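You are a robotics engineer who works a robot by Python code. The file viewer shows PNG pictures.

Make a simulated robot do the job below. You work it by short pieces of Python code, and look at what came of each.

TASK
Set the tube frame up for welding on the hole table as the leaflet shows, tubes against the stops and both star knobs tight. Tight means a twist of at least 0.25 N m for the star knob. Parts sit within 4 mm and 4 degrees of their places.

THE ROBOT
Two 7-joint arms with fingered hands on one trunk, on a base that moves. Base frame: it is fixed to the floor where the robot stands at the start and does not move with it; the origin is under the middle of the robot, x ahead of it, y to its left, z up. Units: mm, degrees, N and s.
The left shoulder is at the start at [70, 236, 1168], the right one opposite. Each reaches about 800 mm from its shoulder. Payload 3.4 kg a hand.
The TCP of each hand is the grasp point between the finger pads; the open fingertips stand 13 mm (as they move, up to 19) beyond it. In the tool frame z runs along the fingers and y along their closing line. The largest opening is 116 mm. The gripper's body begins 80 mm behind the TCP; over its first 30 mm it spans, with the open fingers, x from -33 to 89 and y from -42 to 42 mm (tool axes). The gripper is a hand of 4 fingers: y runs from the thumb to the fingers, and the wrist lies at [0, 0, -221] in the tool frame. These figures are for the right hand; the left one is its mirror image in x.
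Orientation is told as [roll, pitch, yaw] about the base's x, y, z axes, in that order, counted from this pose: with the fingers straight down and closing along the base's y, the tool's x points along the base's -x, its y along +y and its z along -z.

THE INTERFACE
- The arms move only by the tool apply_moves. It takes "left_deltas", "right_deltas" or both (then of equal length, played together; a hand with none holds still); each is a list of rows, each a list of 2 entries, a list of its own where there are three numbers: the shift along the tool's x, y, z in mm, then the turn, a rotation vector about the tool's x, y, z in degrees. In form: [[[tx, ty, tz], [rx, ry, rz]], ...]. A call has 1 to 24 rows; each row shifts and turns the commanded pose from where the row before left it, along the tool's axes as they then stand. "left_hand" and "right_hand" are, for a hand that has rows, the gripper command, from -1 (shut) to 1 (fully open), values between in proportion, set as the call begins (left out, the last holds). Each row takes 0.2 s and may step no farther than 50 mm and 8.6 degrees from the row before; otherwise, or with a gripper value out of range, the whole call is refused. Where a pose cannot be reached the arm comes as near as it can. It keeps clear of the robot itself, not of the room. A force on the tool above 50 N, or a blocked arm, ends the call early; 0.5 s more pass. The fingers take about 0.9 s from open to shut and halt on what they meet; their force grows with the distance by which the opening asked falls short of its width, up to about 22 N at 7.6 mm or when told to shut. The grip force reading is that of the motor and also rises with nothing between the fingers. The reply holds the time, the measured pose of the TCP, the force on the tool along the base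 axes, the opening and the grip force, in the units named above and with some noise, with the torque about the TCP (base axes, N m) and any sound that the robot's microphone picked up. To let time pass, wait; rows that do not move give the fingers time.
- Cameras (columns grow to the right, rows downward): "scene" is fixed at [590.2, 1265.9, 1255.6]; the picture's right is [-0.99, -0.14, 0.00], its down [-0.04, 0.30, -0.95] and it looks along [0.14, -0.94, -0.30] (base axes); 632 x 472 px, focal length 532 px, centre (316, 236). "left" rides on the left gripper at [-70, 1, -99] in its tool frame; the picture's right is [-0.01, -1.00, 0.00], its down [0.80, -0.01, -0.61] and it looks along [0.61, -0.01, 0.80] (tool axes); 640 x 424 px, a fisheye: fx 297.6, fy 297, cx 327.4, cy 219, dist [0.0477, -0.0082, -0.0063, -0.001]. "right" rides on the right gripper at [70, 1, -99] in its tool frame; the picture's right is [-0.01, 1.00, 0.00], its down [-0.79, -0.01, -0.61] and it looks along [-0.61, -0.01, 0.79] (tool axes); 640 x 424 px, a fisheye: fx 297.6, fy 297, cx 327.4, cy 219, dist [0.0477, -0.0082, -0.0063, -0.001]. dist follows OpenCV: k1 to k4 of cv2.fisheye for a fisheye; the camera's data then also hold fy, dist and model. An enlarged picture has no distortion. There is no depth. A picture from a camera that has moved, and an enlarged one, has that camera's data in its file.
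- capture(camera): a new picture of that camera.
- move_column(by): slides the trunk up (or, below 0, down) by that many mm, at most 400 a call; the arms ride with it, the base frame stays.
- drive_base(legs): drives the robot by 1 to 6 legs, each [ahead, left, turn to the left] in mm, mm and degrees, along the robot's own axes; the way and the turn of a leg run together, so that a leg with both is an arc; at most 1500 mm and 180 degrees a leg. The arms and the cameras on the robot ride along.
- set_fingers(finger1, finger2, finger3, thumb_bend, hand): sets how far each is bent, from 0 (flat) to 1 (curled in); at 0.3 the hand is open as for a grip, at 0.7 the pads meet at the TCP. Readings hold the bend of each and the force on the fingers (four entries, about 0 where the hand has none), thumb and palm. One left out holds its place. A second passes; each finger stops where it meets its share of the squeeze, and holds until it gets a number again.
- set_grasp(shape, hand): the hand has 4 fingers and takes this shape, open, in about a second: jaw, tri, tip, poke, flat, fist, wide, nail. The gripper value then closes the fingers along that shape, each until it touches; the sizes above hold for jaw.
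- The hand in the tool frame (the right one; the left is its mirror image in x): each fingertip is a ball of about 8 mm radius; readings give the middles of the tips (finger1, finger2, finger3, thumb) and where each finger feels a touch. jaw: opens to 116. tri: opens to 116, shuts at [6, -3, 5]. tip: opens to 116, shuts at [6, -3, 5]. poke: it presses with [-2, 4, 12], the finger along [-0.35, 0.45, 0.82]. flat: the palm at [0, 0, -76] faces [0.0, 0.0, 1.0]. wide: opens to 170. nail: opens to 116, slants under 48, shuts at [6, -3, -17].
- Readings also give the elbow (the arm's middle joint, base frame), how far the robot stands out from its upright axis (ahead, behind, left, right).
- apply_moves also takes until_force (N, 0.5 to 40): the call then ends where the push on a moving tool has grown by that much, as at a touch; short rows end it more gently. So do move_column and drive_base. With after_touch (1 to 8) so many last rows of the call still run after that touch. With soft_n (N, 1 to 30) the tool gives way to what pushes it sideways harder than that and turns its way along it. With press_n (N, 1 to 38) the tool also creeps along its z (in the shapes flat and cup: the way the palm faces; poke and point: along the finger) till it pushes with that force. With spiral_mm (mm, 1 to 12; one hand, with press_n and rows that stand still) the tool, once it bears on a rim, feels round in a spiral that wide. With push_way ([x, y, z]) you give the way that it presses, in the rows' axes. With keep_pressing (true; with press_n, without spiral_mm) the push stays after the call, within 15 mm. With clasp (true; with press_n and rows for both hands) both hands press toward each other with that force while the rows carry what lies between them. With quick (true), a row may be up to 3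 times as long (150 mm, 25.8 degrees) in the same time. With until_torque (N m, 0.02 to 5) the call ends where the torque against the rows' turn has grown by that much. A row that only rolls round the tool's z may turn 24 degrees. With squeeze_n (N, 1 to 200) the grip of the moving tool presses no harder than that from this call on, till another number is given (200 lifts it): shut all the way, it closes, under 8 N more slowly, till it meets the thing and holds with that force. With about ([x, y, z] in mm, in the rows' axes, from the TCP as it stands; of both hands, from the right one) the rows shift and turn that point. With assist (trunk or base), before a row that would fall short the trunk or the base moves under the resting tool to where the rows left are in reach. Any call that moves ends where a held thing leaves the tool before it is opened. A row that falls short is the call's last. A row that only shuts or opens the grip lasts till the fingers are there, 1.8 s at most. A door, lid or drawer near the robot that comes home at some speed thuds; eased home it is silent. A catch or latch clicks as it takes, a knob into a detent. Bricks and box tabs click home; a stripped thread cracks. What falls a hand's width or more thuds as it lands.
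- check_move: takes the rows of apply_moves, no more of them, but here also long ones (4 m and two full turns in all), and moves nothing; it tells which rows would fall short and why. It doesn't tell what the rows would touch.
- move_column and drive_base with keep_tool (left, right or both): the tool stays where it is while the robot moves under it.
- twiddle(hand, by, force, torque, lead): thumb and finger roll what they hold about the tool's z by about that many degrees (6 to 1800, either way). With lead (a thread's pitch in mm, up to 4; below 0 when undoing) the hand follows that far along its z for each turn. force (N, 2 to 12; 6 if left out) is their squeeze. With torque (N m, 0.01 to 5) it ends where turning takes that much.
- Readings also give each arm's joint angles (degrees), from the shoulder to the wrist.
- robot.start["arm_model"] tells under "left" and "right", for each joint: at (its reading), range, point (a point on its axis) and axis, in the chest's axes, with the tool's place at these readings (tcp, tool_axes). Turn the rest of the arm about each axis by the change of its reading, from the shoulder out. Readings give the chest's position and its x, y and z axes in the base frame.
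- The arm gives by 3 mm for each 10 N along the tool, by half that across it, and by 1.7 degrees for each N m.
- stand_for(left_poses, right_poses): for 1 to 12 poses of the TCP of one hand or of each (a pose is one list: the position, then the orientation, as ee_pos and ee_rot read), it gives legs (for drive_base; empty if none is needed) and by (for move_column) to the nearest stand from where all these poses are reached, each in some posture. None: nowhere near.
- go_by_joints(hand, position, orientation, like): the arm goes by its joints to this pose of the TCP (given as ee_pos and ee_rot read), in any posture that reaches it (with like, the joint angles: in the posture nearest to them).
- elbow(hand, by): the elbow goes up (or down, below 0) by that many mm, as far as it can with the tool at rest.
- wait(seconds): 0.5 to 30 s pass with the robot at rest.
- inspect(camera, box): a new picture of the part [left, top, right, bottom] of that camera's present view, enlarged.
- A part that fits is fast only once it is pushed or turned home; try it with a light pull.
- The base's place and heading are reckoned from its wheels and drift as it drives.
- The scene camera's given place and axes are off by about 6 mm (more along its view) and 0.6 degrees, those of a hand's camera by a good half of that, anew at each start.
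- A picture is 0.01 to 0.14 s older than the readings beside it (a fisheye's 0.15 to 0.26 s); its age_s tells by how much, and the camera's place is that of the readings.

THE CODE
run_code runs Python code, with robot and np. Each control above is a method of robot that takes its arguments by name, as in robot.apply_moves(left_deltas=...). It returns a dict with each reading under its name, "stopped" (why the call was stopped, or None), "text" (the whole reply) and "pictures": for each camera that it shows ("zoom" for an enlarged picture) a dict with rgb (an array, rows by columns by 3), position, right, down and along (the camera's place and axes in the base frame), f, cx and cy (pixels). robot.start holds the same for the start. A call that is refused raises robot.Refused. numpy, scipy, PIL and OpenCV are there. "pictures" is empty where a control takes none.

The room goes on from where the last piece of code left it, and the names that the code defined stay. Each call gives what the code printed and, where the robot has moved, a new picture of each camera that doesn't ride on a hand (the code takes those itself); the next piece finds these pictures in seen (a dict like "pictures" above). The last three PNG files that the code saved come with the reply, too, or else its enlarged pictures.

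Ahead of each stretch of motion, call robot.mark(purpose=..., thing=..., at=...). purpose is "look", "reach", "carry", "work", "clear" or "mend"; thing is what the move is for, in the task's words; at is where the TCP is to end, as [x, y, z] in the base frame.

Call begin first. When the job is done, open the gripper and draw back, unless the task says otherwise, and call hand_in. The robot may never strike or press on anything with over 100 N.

Request:
begin()

```text
The code runs in /workdir/runs/start0.
t: 0.0
left_ee_pos: [366.4, 185.2, 1152.3]
left_ee_rot: [0.0, 0.1, -0.1]
left_force: [-0.9, 0.7, 0.5]
left_torque: [0.01, 0.03, -0.04]
left_width: 115.9
left_grasp_force: 0.0
left_shape: jaw
left_bend: [0.3, 0.3, 0.3, 0.3]
left_finger forces: [0.1, 0.0, 0.0, 0.1, 0.0, 0.0]
left_fingertips: [[-19.1, 66.1, 5.3], [19.7, 66.7, 4.6], [19.2, -65.8, 4.6], [-18.9, -66.5, 5.2]]
left_joint angles: [107.0, 51.0, -69.4, 114.2, -64.4, 115.2, -19.0]
left_elbow: [252.3, 430.3, 1233.4]
right_ee_pos: [513.6, -146.2, 1155.0]
right_ee_rot: [-0.1, 0.1, 0.0]
right_force: [-0.1, 0.2, -0.1]
right_torque: [-0.02, 0.0, 0.01]
right_width: 115.9
right_grasp_force: 0.0
right_shape: jaw
right_bend: [0.3, 0.3, 0.3, 0.3]
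right_finger forces: [0.0, 0.1, 0.0, 0.0, 0.0, 0.1]
right_fingertips: [[19.6, 65.9, 5.1], [-19.8, 65.7, 4.8], [-19.6, -67.1, 5.4], [19.3, -66.1, 5.4]]
right_joint angles: [107.2, 27.8, -77.0, 73.8, -80.3, 114.1, 139.9]
right_elbow: [310.6, -337.8, 1253.1]
trunk travel left (down, up): [-675.0, 265.0]
robot x, y, heading: [-0.2, 2.1, -0.2]
stands out: [564.0, 263.0, 502.0, 411.0]
chest position: [4.2, 0.4, 1168.4]
chest axes: [[1.0, 0.0, -0.0029], [0.0, 1.0, -0.0003], [0.0029, 0.0003, 1.0]]
at 0 s; pictures: scene
```

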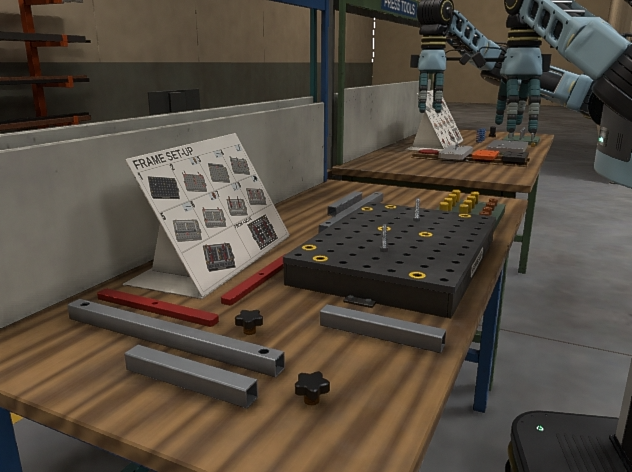

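```python
from PIL import Image
import json
print(robot.start.keys())
print({k:v for k,v in robot.start.items() if k not in('pictures','text')})
def save(p,name,scale=1):
    im=Image.fromarray(p['rgb'].astype('uint8'))
    if scale!=1: im=im.resize((int(im.width*scale),int(im.height*scale)),Image.LANCZOS)
    im.save(name)
r=robot.inspect(camera='scene',box=[115,120,305,305]); z=r['pictures']['zoom']; print({k:v for k,v in z.items() if k!='rgb'},z['rgb'].shape); save(z,'leaf.png')
l=robot.capture(camera='left')['pictures']['left']; save(l,'l.png',1.5)
rr=robot.capture(camera='right')['pictures']['right']; save(rr,'r.png',1.5)
print({k:v for k,v in l.items() if k!='rgb'})
```

```text
dict_keys(['stopped', 'text', 't', 'left_ee_pos', 'left_ee_rot', 'left_force', 'left_torque', 'left_width', 'left_grasp_force', 'left_shape', 'left_bend', 'left_finger forces', 'left_fingertips', 'left_joint angles', 'left_elbow', 'right_ee_pos', 'right_ee_rot', 'right_force', 'right_torque', 'right_width', 'right_grasp_force', 'right_shape', 'right_bend', 'right_finger forces', 'right_fingertips', 'right_joint angles', 'right_elbow', 'trunk travel left (down, up)', 'robot x, y, heading', 'stands out', 'chest position', 'chest axes', 'pictures', 'arm_model'])
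{'stopped': None, 't': 0.0, 'left_ee_pos': [366.4, 185.2, 1152.3], 'left_ee_rot': [0.0, 0.1, -0.1], 'left_force': [-0.9, 0.7, 0.5], 'left_torque': [0.01, 0.03, -0.04], 'left_width': 115.9, 'left_grasp_force': 0.0, 'left_shape': 'jaw', 'left_bend': [0.3, 0.3, 0.3, 0.3], 'left_finger forces': [0.1, 0.0, 0.0, 0.1, 0.0, 0.0], 'left_fingertips': [[-19.1, 66.1, 5.3], [19.7, 66.7, 4.6], [19.2, -65.8, 4.6], [-18.9, -66.5, 5.2]], 'left_joint angles': [107.0, 51.0, -69.4, 114.2, -64.4, 115.2, -19.0], 'left_elbow': [252.3, 430.3, 1233.4], 'right_ee_pos': [513.6, -146.2, 1155.0], 'right_ee_rot': [-0.1, 0.1, 0.0], 'right_force': [-0.1, 0.2, -0.1], 'right_torque': [-0.02, 0.0, 0.01], 'right_width': 115.9, 'right_grasp_force': 0.0, 'right_shape': 'jaw', 'right_bend': [0.3, 0.3, 0.3, 0.3], 'right_finger forces': [0.0, 0.1, 0.0, 0.0, 0.0, 0.1], 'right_fingertips': [[19.6, 65.9, 5.1], [-19.8, 65.7, 4.8], [-19.6, -67.1, 5.4], [19.3, -66.1, 5.4]], 'right_joint angles': [107.2, 27.8, -77.0, 73.8, -80.3, 114.1, 139.9], 'right_elbow': [310.6, -337.8, 1253.1], 'trunk travel left (down, up)': [-675.0, 265.0], 'robot x, y, heading': [-0.2, 2.1, -0.2], 'stands out': [564.0, 263.0, 502.0, 411.0], 'chest position': [4.2, 0.4, 1168.4], 'chest axes': [[1.0, 0.0, -0.0029], [0.0, 1.0, -0.0003], [0.0029, 0.0003, 1.0]], 'arm_model': {'left': {'at': [106.99, 50.98, -69.38, 114.17, -64.37, 115.17, -18.98], 'range': [[-66.0, 170.0], [-23.0, 147.0], [-147.0, 147.0], [2.0, 144.0], [-164.0, 164.0], [-115.0, 115.0], [-172.0, 172.0]], 'point': [[66.6, 168.8, 0.3], [66.6, 235.7, 0.4], [116.0, 299.5, 15.6], [248.1, 431.3, 67.0], [299.2, 361.6, 119.8], [359.6, 185.0, 207.8], [359.9, 185.0, 152.8]], 'axis': [[0.0, -1.0, -0.0003], [-0.295, -0.0003, 0.9555], [-0.6015, -0.7769, -0.186], [0.5376, -0.2215, -0.8136], [-0.2928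, 0.8558, -0.4265], [0.9455, 0.3257, 0.0045], [-0.0047, -0.0003, 1.0]], 'slides': [False, False, False, False, False, False, False], 'tcp': [360.6, 185.0, -13.6], 'tool_axes': [[-1.0, -0.0006, -0.0047], [-0.0006, 1.0, 0.0003], [0.0047, 0.0003, -1.0]]}, 'right': {'at': [107.22, 27.8, -77.0, 73.82, -80.33, 114.06, 139.86], 'range': [[-66.0, 170.0], [-23.0, 147.0], [-147.0, 147.0], [2.0, 144.0], [-164.0, 164.0], [-115.0, 115.0], [-172.0, 172.0]], 'point': [[66.6, -169.6, 0.2], [66.6, -236.5, 0.2], [135.9, -274.7, 21.9], [308.0, -339.3, 82.5], [385.3, -291.3, 126.9], [506.5, -147.3, 211.6], [506.8, -147.3, 156.6]], 'axis': [[0.0, -1.0, -0.0003], [0.2989, 0.0003, -0.9543], [0.8441, -0.4665, 0.2642], [-0.3913, -0.1993, 0.8984], [0.5872, 0.6977, 0.4105], [-0.7642, 0.6449, -0.0029], [0.0043, 0.0005, -1.0]], 'slides': [False, False, False, False, False, False, False], 'tcp': [507.5, -147.2, -9.8], 'tool_axes': [[-1.0, 0.0004, -0.0043], [0.0004, 1.0, 0.0005], [0.0043, 0.0005, -1.0]]}}}
{'position': array([ 590.2, 1265.9, 1255.6]), 'right': array([-0.9895, -0.1445,  0.    ]), 'down': array([-0.044 ,  0.3009, -0.9526]), 'along': array([ 0.1377, -0.9426, -0.3041]), 'f': 1357.8, 'cx': 586.4, 'cy': 296.0, 'age_s': 0.122} (472, 632, 3)
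{'position': array([ 437.7,  186.4, 1251.2]), 'right': array([ 7.7e-03, -1.0e+00, -5.0e-04]), 'down': array([-0.795 , -0.0064,  0.6067]), 'along': array([-0.6066, -0.0042, -0.795 ]), 'f': 297.6, 'cx': 327.4, 'cy': 219.0, 'fy': 297.0, 'dist': array([ 0.0477, -0.0082, -0.0063, -0.001 ]), 'model': 'fisheye', 'age_s': 0.214}
at 0 s; pictures: leaf.png, l.png, r.png
```

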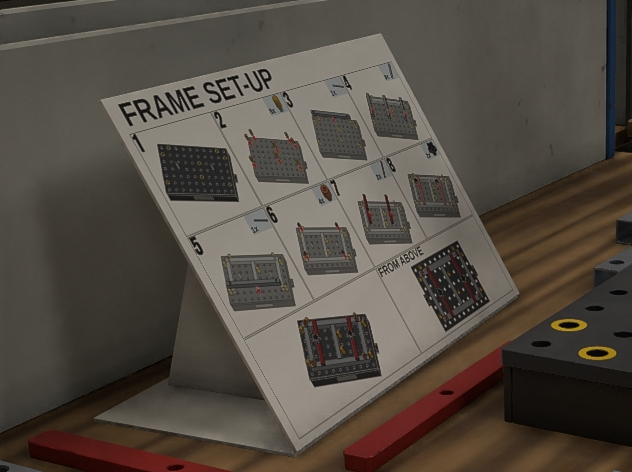

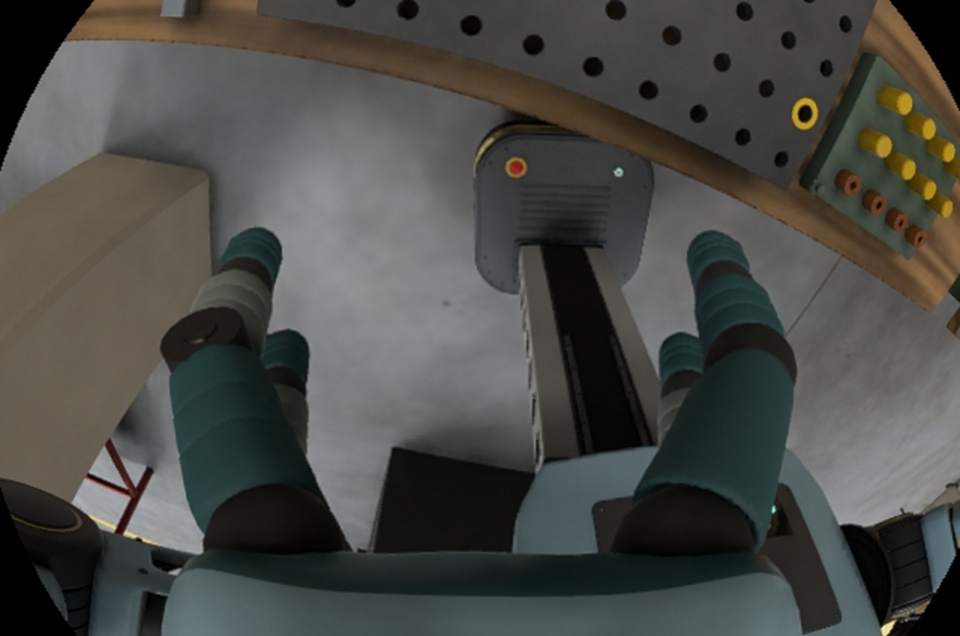

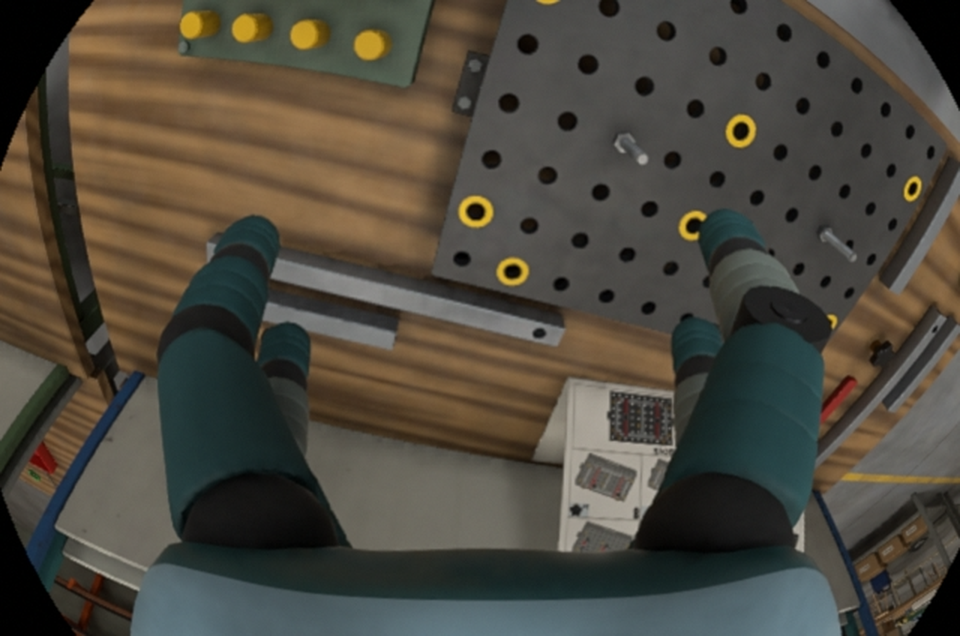

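```python
def zoom(cam,box,name=None):
    z=robot.inspect(camera=cam,box=[int(b) for b in box])['pictures']['zoom']
    if name: save(z,name)
    return z
z1=zoom('scene',[135,150,215,210]); z2=zoom('scene',[190,140,270,200]); z3=zoom('scene',[160,190,240,250]); z4=zoom('scene',[205,175,285,235]); z5=zoom('scene',[185,225,265,285]); z6=zoom('scene',[225,203,305,263])
def tile(ps,name,cols=2):
    ims=[p['rgb'] if isinstance(p,dict) else p for p in ps]
    h=max(i.shape[0] for i in ims); w=max(i.shape[1] for i in ims)
    rows=(len(ims)+cols-1)//cols
    o=np.zeros((h*rows,w*cols,3),'uint8')
    for k,i in enumerate(ims):
        o[(k//cols)*h:(k//cols)*h+i.shape[0],(k%cols)*w:(k%cols)*w+i.shape[1]]=i
    Image.fromarray(o).save(name)
tile([z1,z2],'a.png'); tile([z3,z4],'b.png'); tile([z5,z6],'c.png')
```

```text
at 0 s; pictures: a.png, b.png, c.png
```

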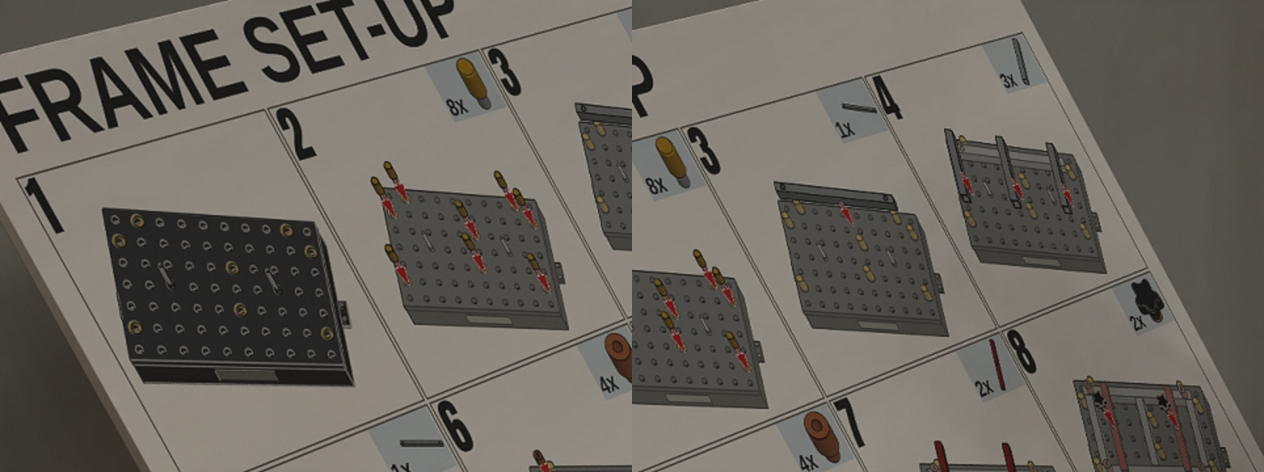

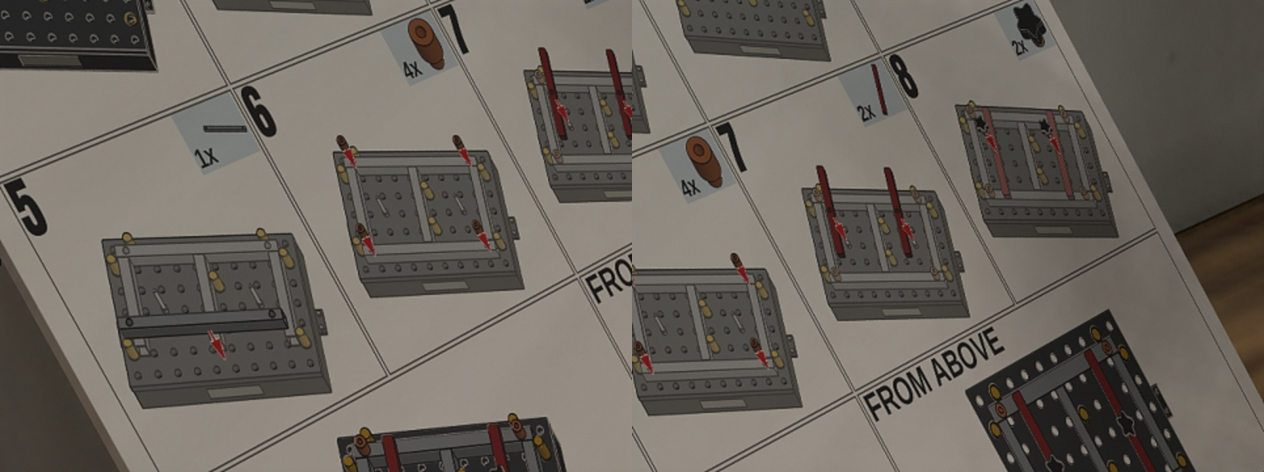

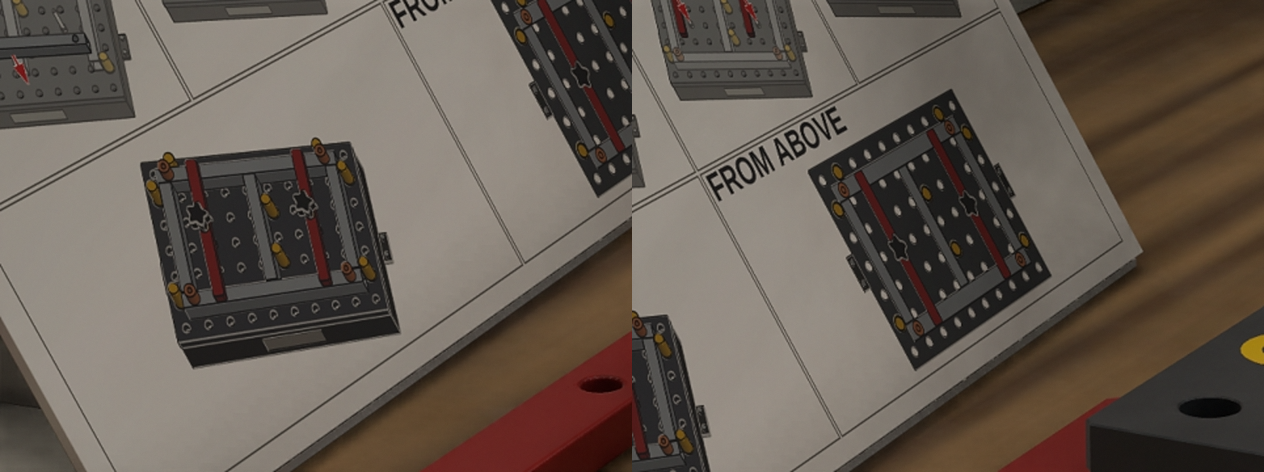

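```python
import cv2
def A(x): return np.array(x,float)
def camR(p):
    R=np.stack([A(p['right']),A(p['down']),A(p['along'])],1)
    U,S,Vt=np.linalg.svd(R); return U@Vt
def ray(p,u,v):
    R=camR(p)
    if p.get('model')=='fisheye':
        x=(u-p['cx'])/p['f']; y=(v-p['cy'])/p['fy']; td=np.hypot(x,y); th=td; k=p['dist']
        for _ in range(30):
            f=th*(1+k[0]*th**2+k[1]*th**4+k[2]*th**6+k[3]*th**8)-td
            df=1+3*k[0]*th**2+5*k[1]*th**4+7*k[2]*th**6+9*k[3]*th**8
            th-=f/df
        d=A([np.sin(th)*x/max(td,1e-9),np.sin(th)*y/max(td,1e-9),np.cos(th)])
    else:
        d=A([(u-p['cx'])/p['f'],(v-p['cy'])/p.get('fy',p['f']),1]); d/=np.linalg.norm(d)
    return A(p['position']),R@d
def proj(p,P):
    P=A(P); c=(P-A(p['position']))@camR(p)
    if p.get('model')=='fisheye':
        r=np.hypot(c[...,0],c[...,1]); th=np.arctan2(r,c[...,2]); k=p['dist']
        td=th*(1+k[0]*th**2+k[1]*th**4+k[2]*th**6+k[3]*th**8)
        td=np.where(th>1.5,10,td)
        s=td/np.maximum(r,1e-9)
        return np.stack([p['cx']+p['f']*c[...,0]*s,p['cy']+p['fy']*c[...,1]*s],-1)
    zz=np.where(c[...,2]>1e-6,c[...,2],1e-6)
    return np.stack([p['cx']+p['f']*c[...,0]/zz,p['cy']+p.get('fy',p['f'])*c[...,1]/zz],-1)
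def onz(p,u,v,z):
    o,d=ray(p,u,v); return o+d*(z-o[2])/d[2]
def tri(obs):
    M=np.zeros((3,3));b=np.zeros(3);rs=[]
    for p,u,v in obs:
        o,d=ray(p,u,v); Q=np.eye(3)-np.outer(d,d); M+=Q;b+=Q@o; rs.append((o,Q))
    X=np.linalg.solve(M,b); return X,[float(np.linalg.norm(Q@(X-o))) for o,Q in rs]
def mosaic(cam,box,step=(100,75),ov=8):
    ps=[]
    x=box[0]
    while x<box[2]:
        y=box[1]
        while y<box[3]:
            ps.append(zoom(cam,[x,y,x+step[0]+ov,y+step[1]+ov*0.75])); y+=step[1]
        x+=step[0]
    return ps
def warp(ps,P):
    if isinstance(ps,dict): ps=[ps]
    out=np.zeros(P.shape[:2]+(3,),'uint8'); best=np.full(P.shape[:2],-1.)
    for p in ps:
        uv=proj(p,P).astype('float32'); h,w=p['rgb'].shape[:2]
        m=np.minimum(np.minimum(uv[...,0],w-1-uv[...,0]),np.minimum(uv[...,1],h-1-uv[...,1]))
        im=cv2.remap(p['rgb'].astype('uint8'),uv[...,0],uv[...,1],cv2.INTER_CUBIC)
        k=(m>best)&(m>=0); out[k]=im[k]; best[k]=m[k]
    return out
sc=robot.capture(camera='scene')['pictures']['scene']; sc0=sc; l0=l; r0=rr
# leaflet corners in scene px
zl=z
cs=[(101,98),(384,34),(521,292),(297,452)]
cs=A([proj(sc,ray(zl,*c)[0]+1000*ray(zl,*c)[1]) for c in cs]); print(cs)
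W,H=1500,1300
Hm=cv2.getPerspectiveTransform(np.float32([[0,0],[W,0],[W,H],[0,H]]),np.float32(cs))
g=np.stack(np.meshgrid(np.arange(W),np.arange(H)),-1).astype('float32')
uv=cv2.perspectiveTransform(g,Hm)
R=camR(sc); P=A(sc['position'])+1000*(np.stack([(uv[...,0]-sc['cx'])/sc['f'],(uv[...,1]-sc['cy'])/sc['f'],np.ones((H,W))],-1)@R.T)
ms=mosaic('scene',[115,125,300,300],step=(80,60))
im=warp(ms,P); im=np.clip(im*1.6,0,255).astype('uint8')
Image.fromarray(im).save('leafrect.png')
za=zoom('scene',[270,170,520,330],'a.png'); zb=zoom('scene',[50,250,360,440],'b.png')
```

```text
[[125.74379143 158.39239947]
 [236.66778612 133.30711445]
 [290.36597437 234.43216969]
 [202.5674768  297.14538224]]
at 0 s; pictures: leafrect.png, a.png, b.png
```

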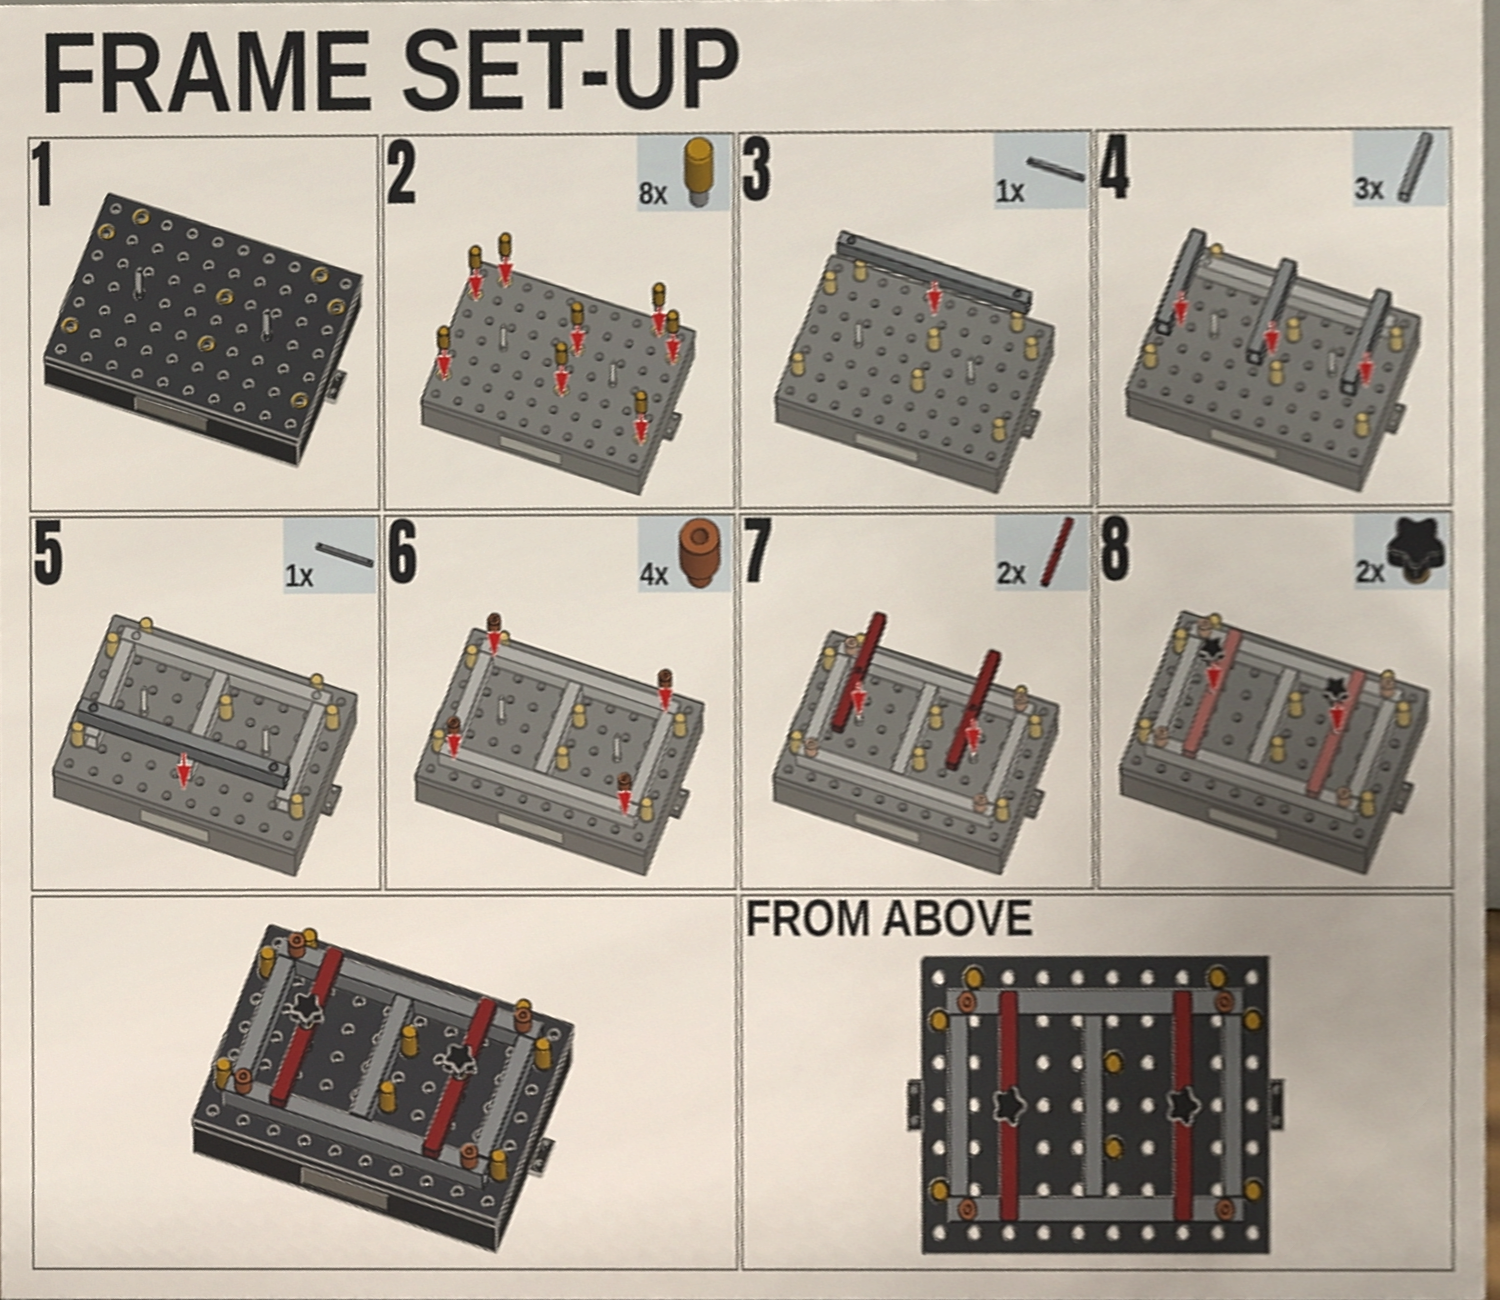

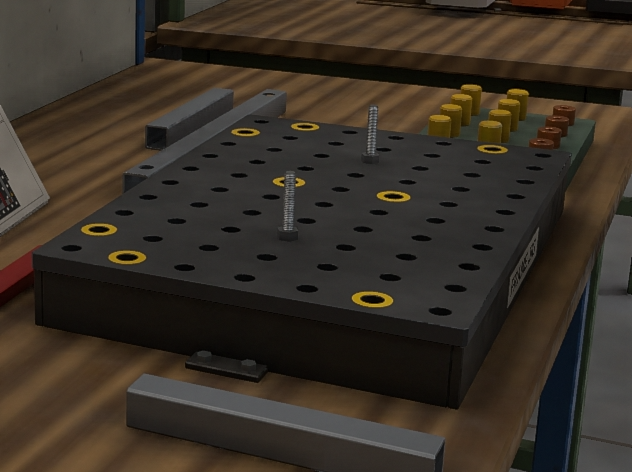

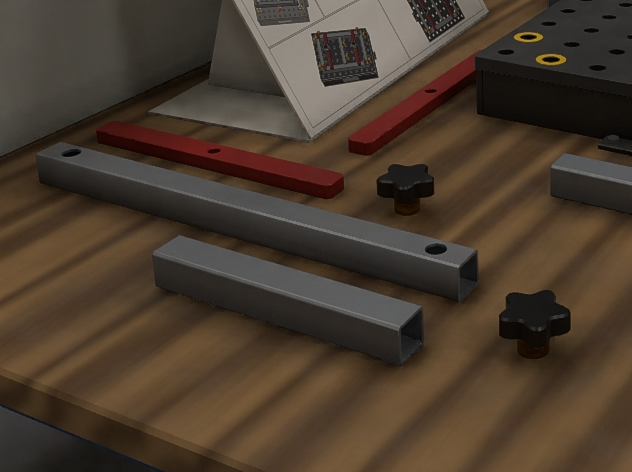

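```python
def leaf(box,s,name):
    g=np.stack(np.meshgrid(np.arange(box[0],box[2],1/s),np.arange(box[1],box[3],1/(s*0.82))),-1).astype('float32')
    uv=cv2.perspectiveTransform(g,Hm)
    P=A(sc['position'])+1000*(np.stack([(uv[...,0]-sc['cx'])/sc['f'],(uv[...,1]-sc['cy'])/sc['f'],np.ones(uv.shape[:2])],-1)@R.T)
    im=warp(ms,P); im=np.clip(im*1.9,0,255).astype('uint8'); Image.fromarray(im).save(name)
leaf([890,940,1300,1270],3,'a.png'); leaf([170,910,600,1265],3,'b.png')
MS=mosaic('scene',[40,170,530,450],step=(96,72))
MR=mosaic('right',[100,0,640,380],step=(96,64))
ML=mosaic('left',[80,0,640,220],step=(96,64))
print(len(MS),len(MR),len(ML),{k:v for k,v in MR[0].items() if k!='rgb'},MR[0]['rgb'].shape)
# triangulate some holes
pts={'far-right side stop':[(sc,*proj(sc,ray(za,246,132)[0]+1000*ray(za,246,132)[1])),(r0,476/1.5,211/1.5)],
'far-right top':[(sc,*proj(sc,ray(za,305,127)[0]+1000*ray(za,305,127)[1])),(r0,476/1.5,211/1.5)],
'mid near':[(za,393,196),(r0,741/1.5,131/1.5)],
'mid far':[(za,289,182),(r0,694/1.5,225/1.5)],
'near left':[(za,372,299),(r0,913/1.5,189/1.5)],
'near right':[(za,492,149),(l0,805/1.5,113/1.5)],
}
for k,o in pts.items(): print(k,tri(o))
```

```text
Traceback (most recent call last):
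  File "code4", line 9, in <module>
    MR=mosaic('right',[100,0,640,380],step=(96,64))
  File "code3", line 42, in mosaic
    ps.append(zoom(cam,[x,y,x+step[0]+ov,y+step[1]+ov*0.75])); y+=step[1]
              ~~~~^^^^^^^^^^^^^^^^^^^^^^^^^^^^^^^^^^^^^^^^^^
  File "code2", line 3, in zoom
    z=robot.inspect(camera=cam,box=[int(b) for b in box])['pictures']['zoom']
      ~~~~~~~~~~~~~^^^^^^^^^^^^^^^^^^^^^^^^^^^^^^^^^^^^^^
Refused: 684 is not a number from 0 to 640
at 0 s; pictures: a.png, b.png
```

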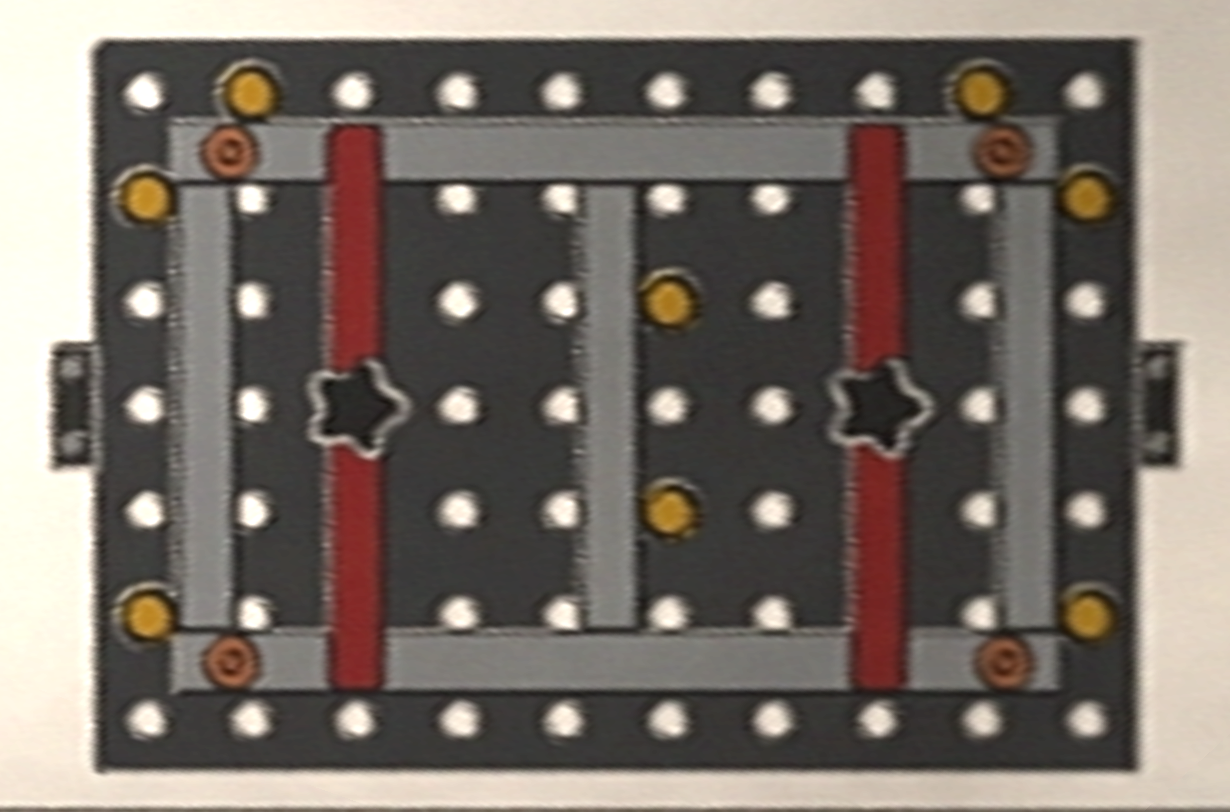

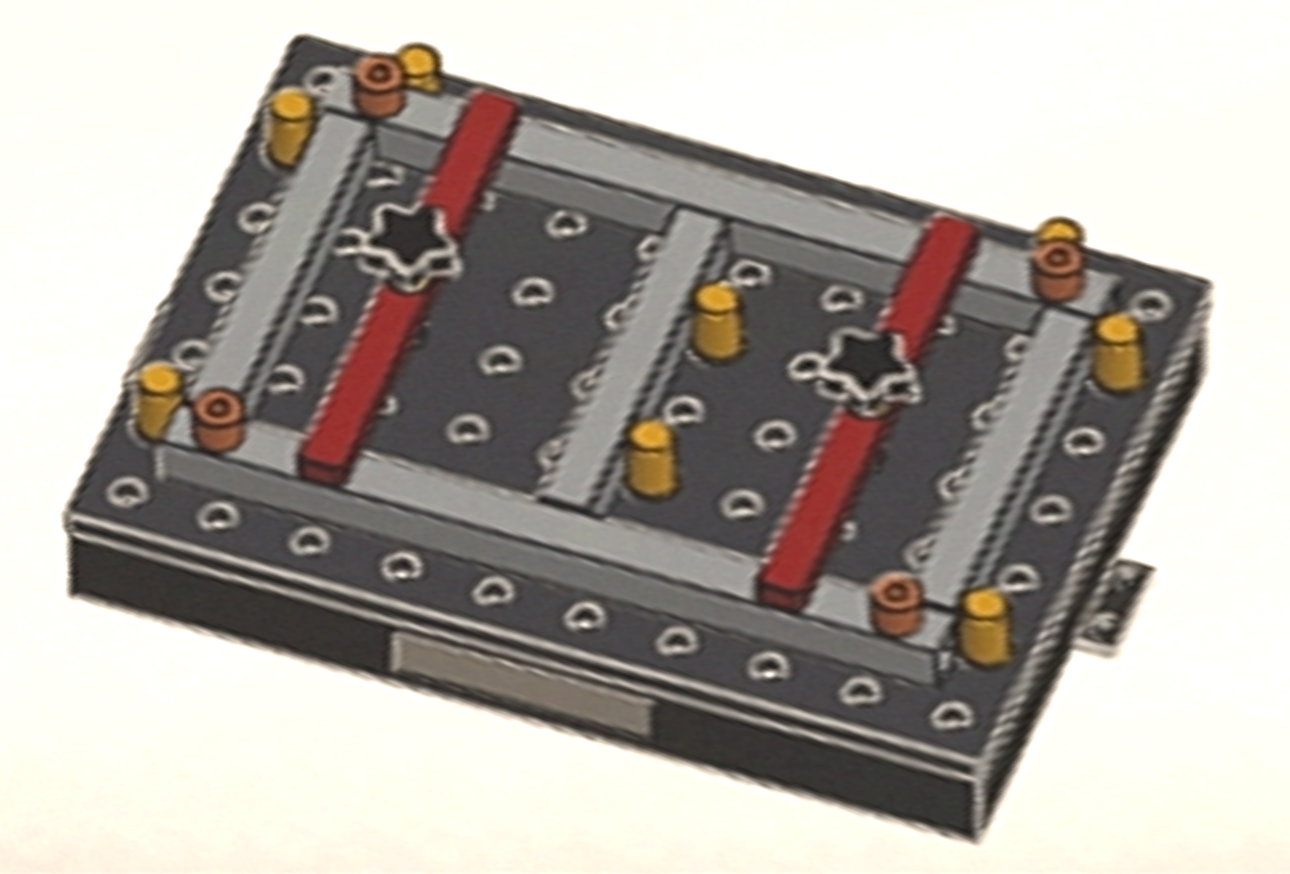

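```python
def zoom(cam,box,name=None):
    Wd,Hd=(632,472) if cam=='scene' else (640,424)
    b=[float(x) for x in box]
    w=b[2]-b[0];h=b[3]-b[1]
    b[0]=min(max(b[0],0),Wd-w); b[1]=min(max(b[1],0),Hd-h); b[2]=b[0]+w; b[3]=b[1]+h
    z=robot.inspect(camera=cam,box=[int(round(x)) for x in b])['pictures']['zoom']
    if name: save(z,name)
    return z
MR=mosaic('right',[100,0,640,380],step=(96,64))
ML=mosaic('left',[80,0,640,220],step=(96,64))
print(len(MS),len(MR),len(ML),{k:v for k,v in MR[0].items() if k!='rgb'},MR[0]['rgb'].shape)
pts={'far-right side stop':[(za,246,132),(r0,512/1.5,271/1.5)],
'far-right top':[(za,305,127),(r0,476/1.5,211/1.5)],
'mid near':[(za,393,196),(r0,741/1.5,131/1.5)],
'mid far':[(za,289,182),(r0,694/1.5,225/1.5)],
'near left':[(za,372,299),(r0,913/1.5,189/1.5)],
'near right':[(za,492,149),(l0,805/1.5,113/1.5)],
}
for k,o in pts.items(): print(k,tri(o))
```

```text
24 36 24 {'position': array([ 442.9, -146.3, 1254.8]), 'right': array([ 0.0084,  1.    , -0.0013]), 'down': array([ 0.7965, -0.0059,  0.6047]), 'along': array([ 0.6046, -0.0061, -0.7965]), 'f': 889.2, 'cx': 1061.4, 'cy': 1086.8, 'age_s': 0.167} (640, 640, 3)
far-right side stop (array([ 653.57564683, -128.87512295,  888.56663886]), [0.6174598534252945, 0.6174598534251899])
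far-right top (array([ 591.98772504, -161.22943324,  888.34685389]), [0.12079140815387739, 0.12079140815391932])
mid near (array([508.36327746,  71.15098606, 886.15620698]), [1.234272997050562, 1.2342729970505215])
mid far (array([603.08010106,  42.90909304, 886.43919947]), [1.5070036450130477, 1.5070036450129762])
near left (array([533.8927995 , 325.82959791, 884.51330422]), [3.182643232859103, 3.1826432328590064])
near right (array([404.232572  , -91.41418134, 890.48346546]), [0.927528886828076, 0.9275288868280644])
at 0 s; pictures: 134_zoom.png, 135_zoom.png, 136_zoom.png
```

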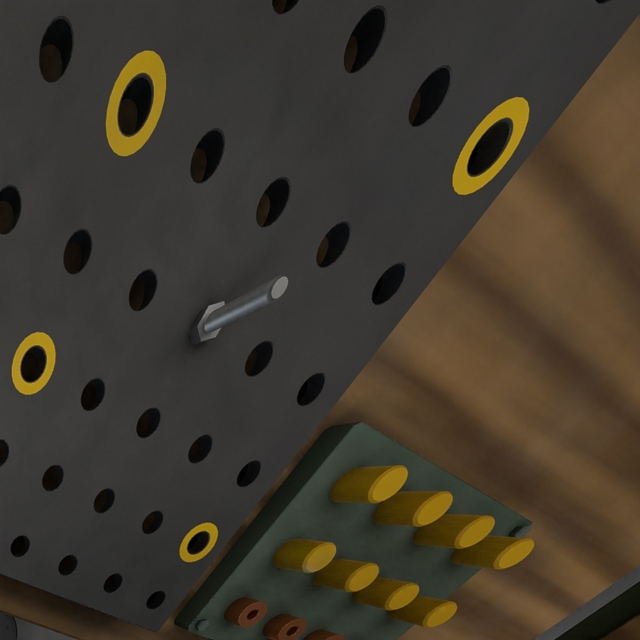

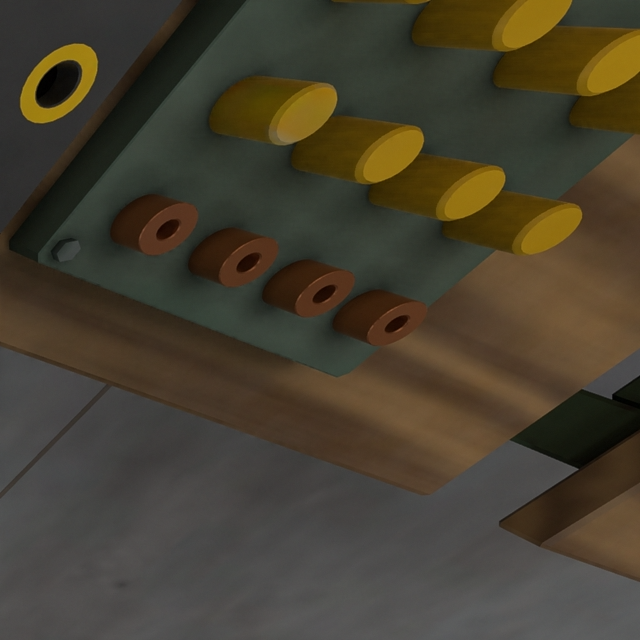

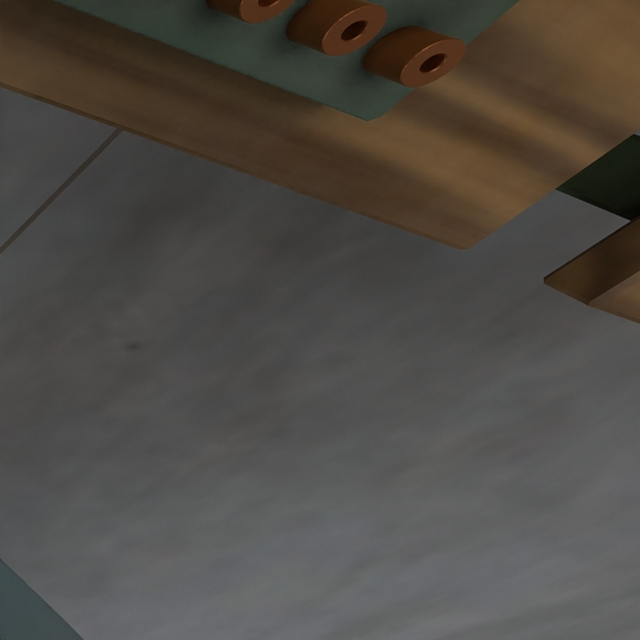

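```python
from PIL import ImageDraw
def ortho(ps,xr,yr,z,s=1.0,name=None,gain=1.4,grid=50,T=None,marks=()):
    # picture: up = +x, left = +y
    xs=np.arange(xr[1],xr[0],-1/s); ys=np.arange(yr[1],yr[0],-1/s)
    Y,X=np.meshgrid(ys,xs); P=np.stack([X,Y,np.full_like(X,z)],-1)
    if T is not None: P=T(P)
    im=np.clip(warp(ps,P)*gain,0,255).astype('uint8')
    if name is None and not grid: return im
    I=Image.fromarray(im); d=ImageDraw.Draw(I)
    if grid:
        for x in range(int(np.ceil(xr[0]/grid))*grid,int(xr[1])+1,grid):
            v=(xr[1]-x)*s; d.text((2,v-5),str(x),fill=(0,255,255))
            for y in range(int(np.ceil(yr[0]/grid))*grid,int(yr[1])+1,grid):
                u=(yr[1]-y)*s; d.line([u-3,v,u+3,v],fill=(0,255,255)); d.line([u,v-3,u,v+3],fill=(0,255,255))
        for y in range(int(np.ceil(yr[0]/grid))*grid,int(yr[1])+1,grid):
            d.text(((yr[1]-y)*s-8,2),str(y),fill=(0,255,255))
    for m in marks:
        u=(yr[1]-m[1])*s; v=(xr[1]-m[0])*s
        d.line([u-5,v,u+5,v],fill=(255,0,255)); d.line([u,v-5,u,v+5],fill=(255,0,255))
        if len(m)>2: rr=m[2]*s; d.ellipse([u-rr,v-rr,u+rr,v+rr],outline=(255,0,255))
    if name: I.save(name)
    return np.array(I)
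ortho(MR,(300,1000),(-500,650),887,1.2,'a.png')
ortho(ML,(250,750),(-400,500),887,1.4,'b.png')
ortho(MS,(300,1150),(-500,800),887,1.1,'c.png');
```

```text
at 0 s; pictures: a.png, b.png, c.png
```

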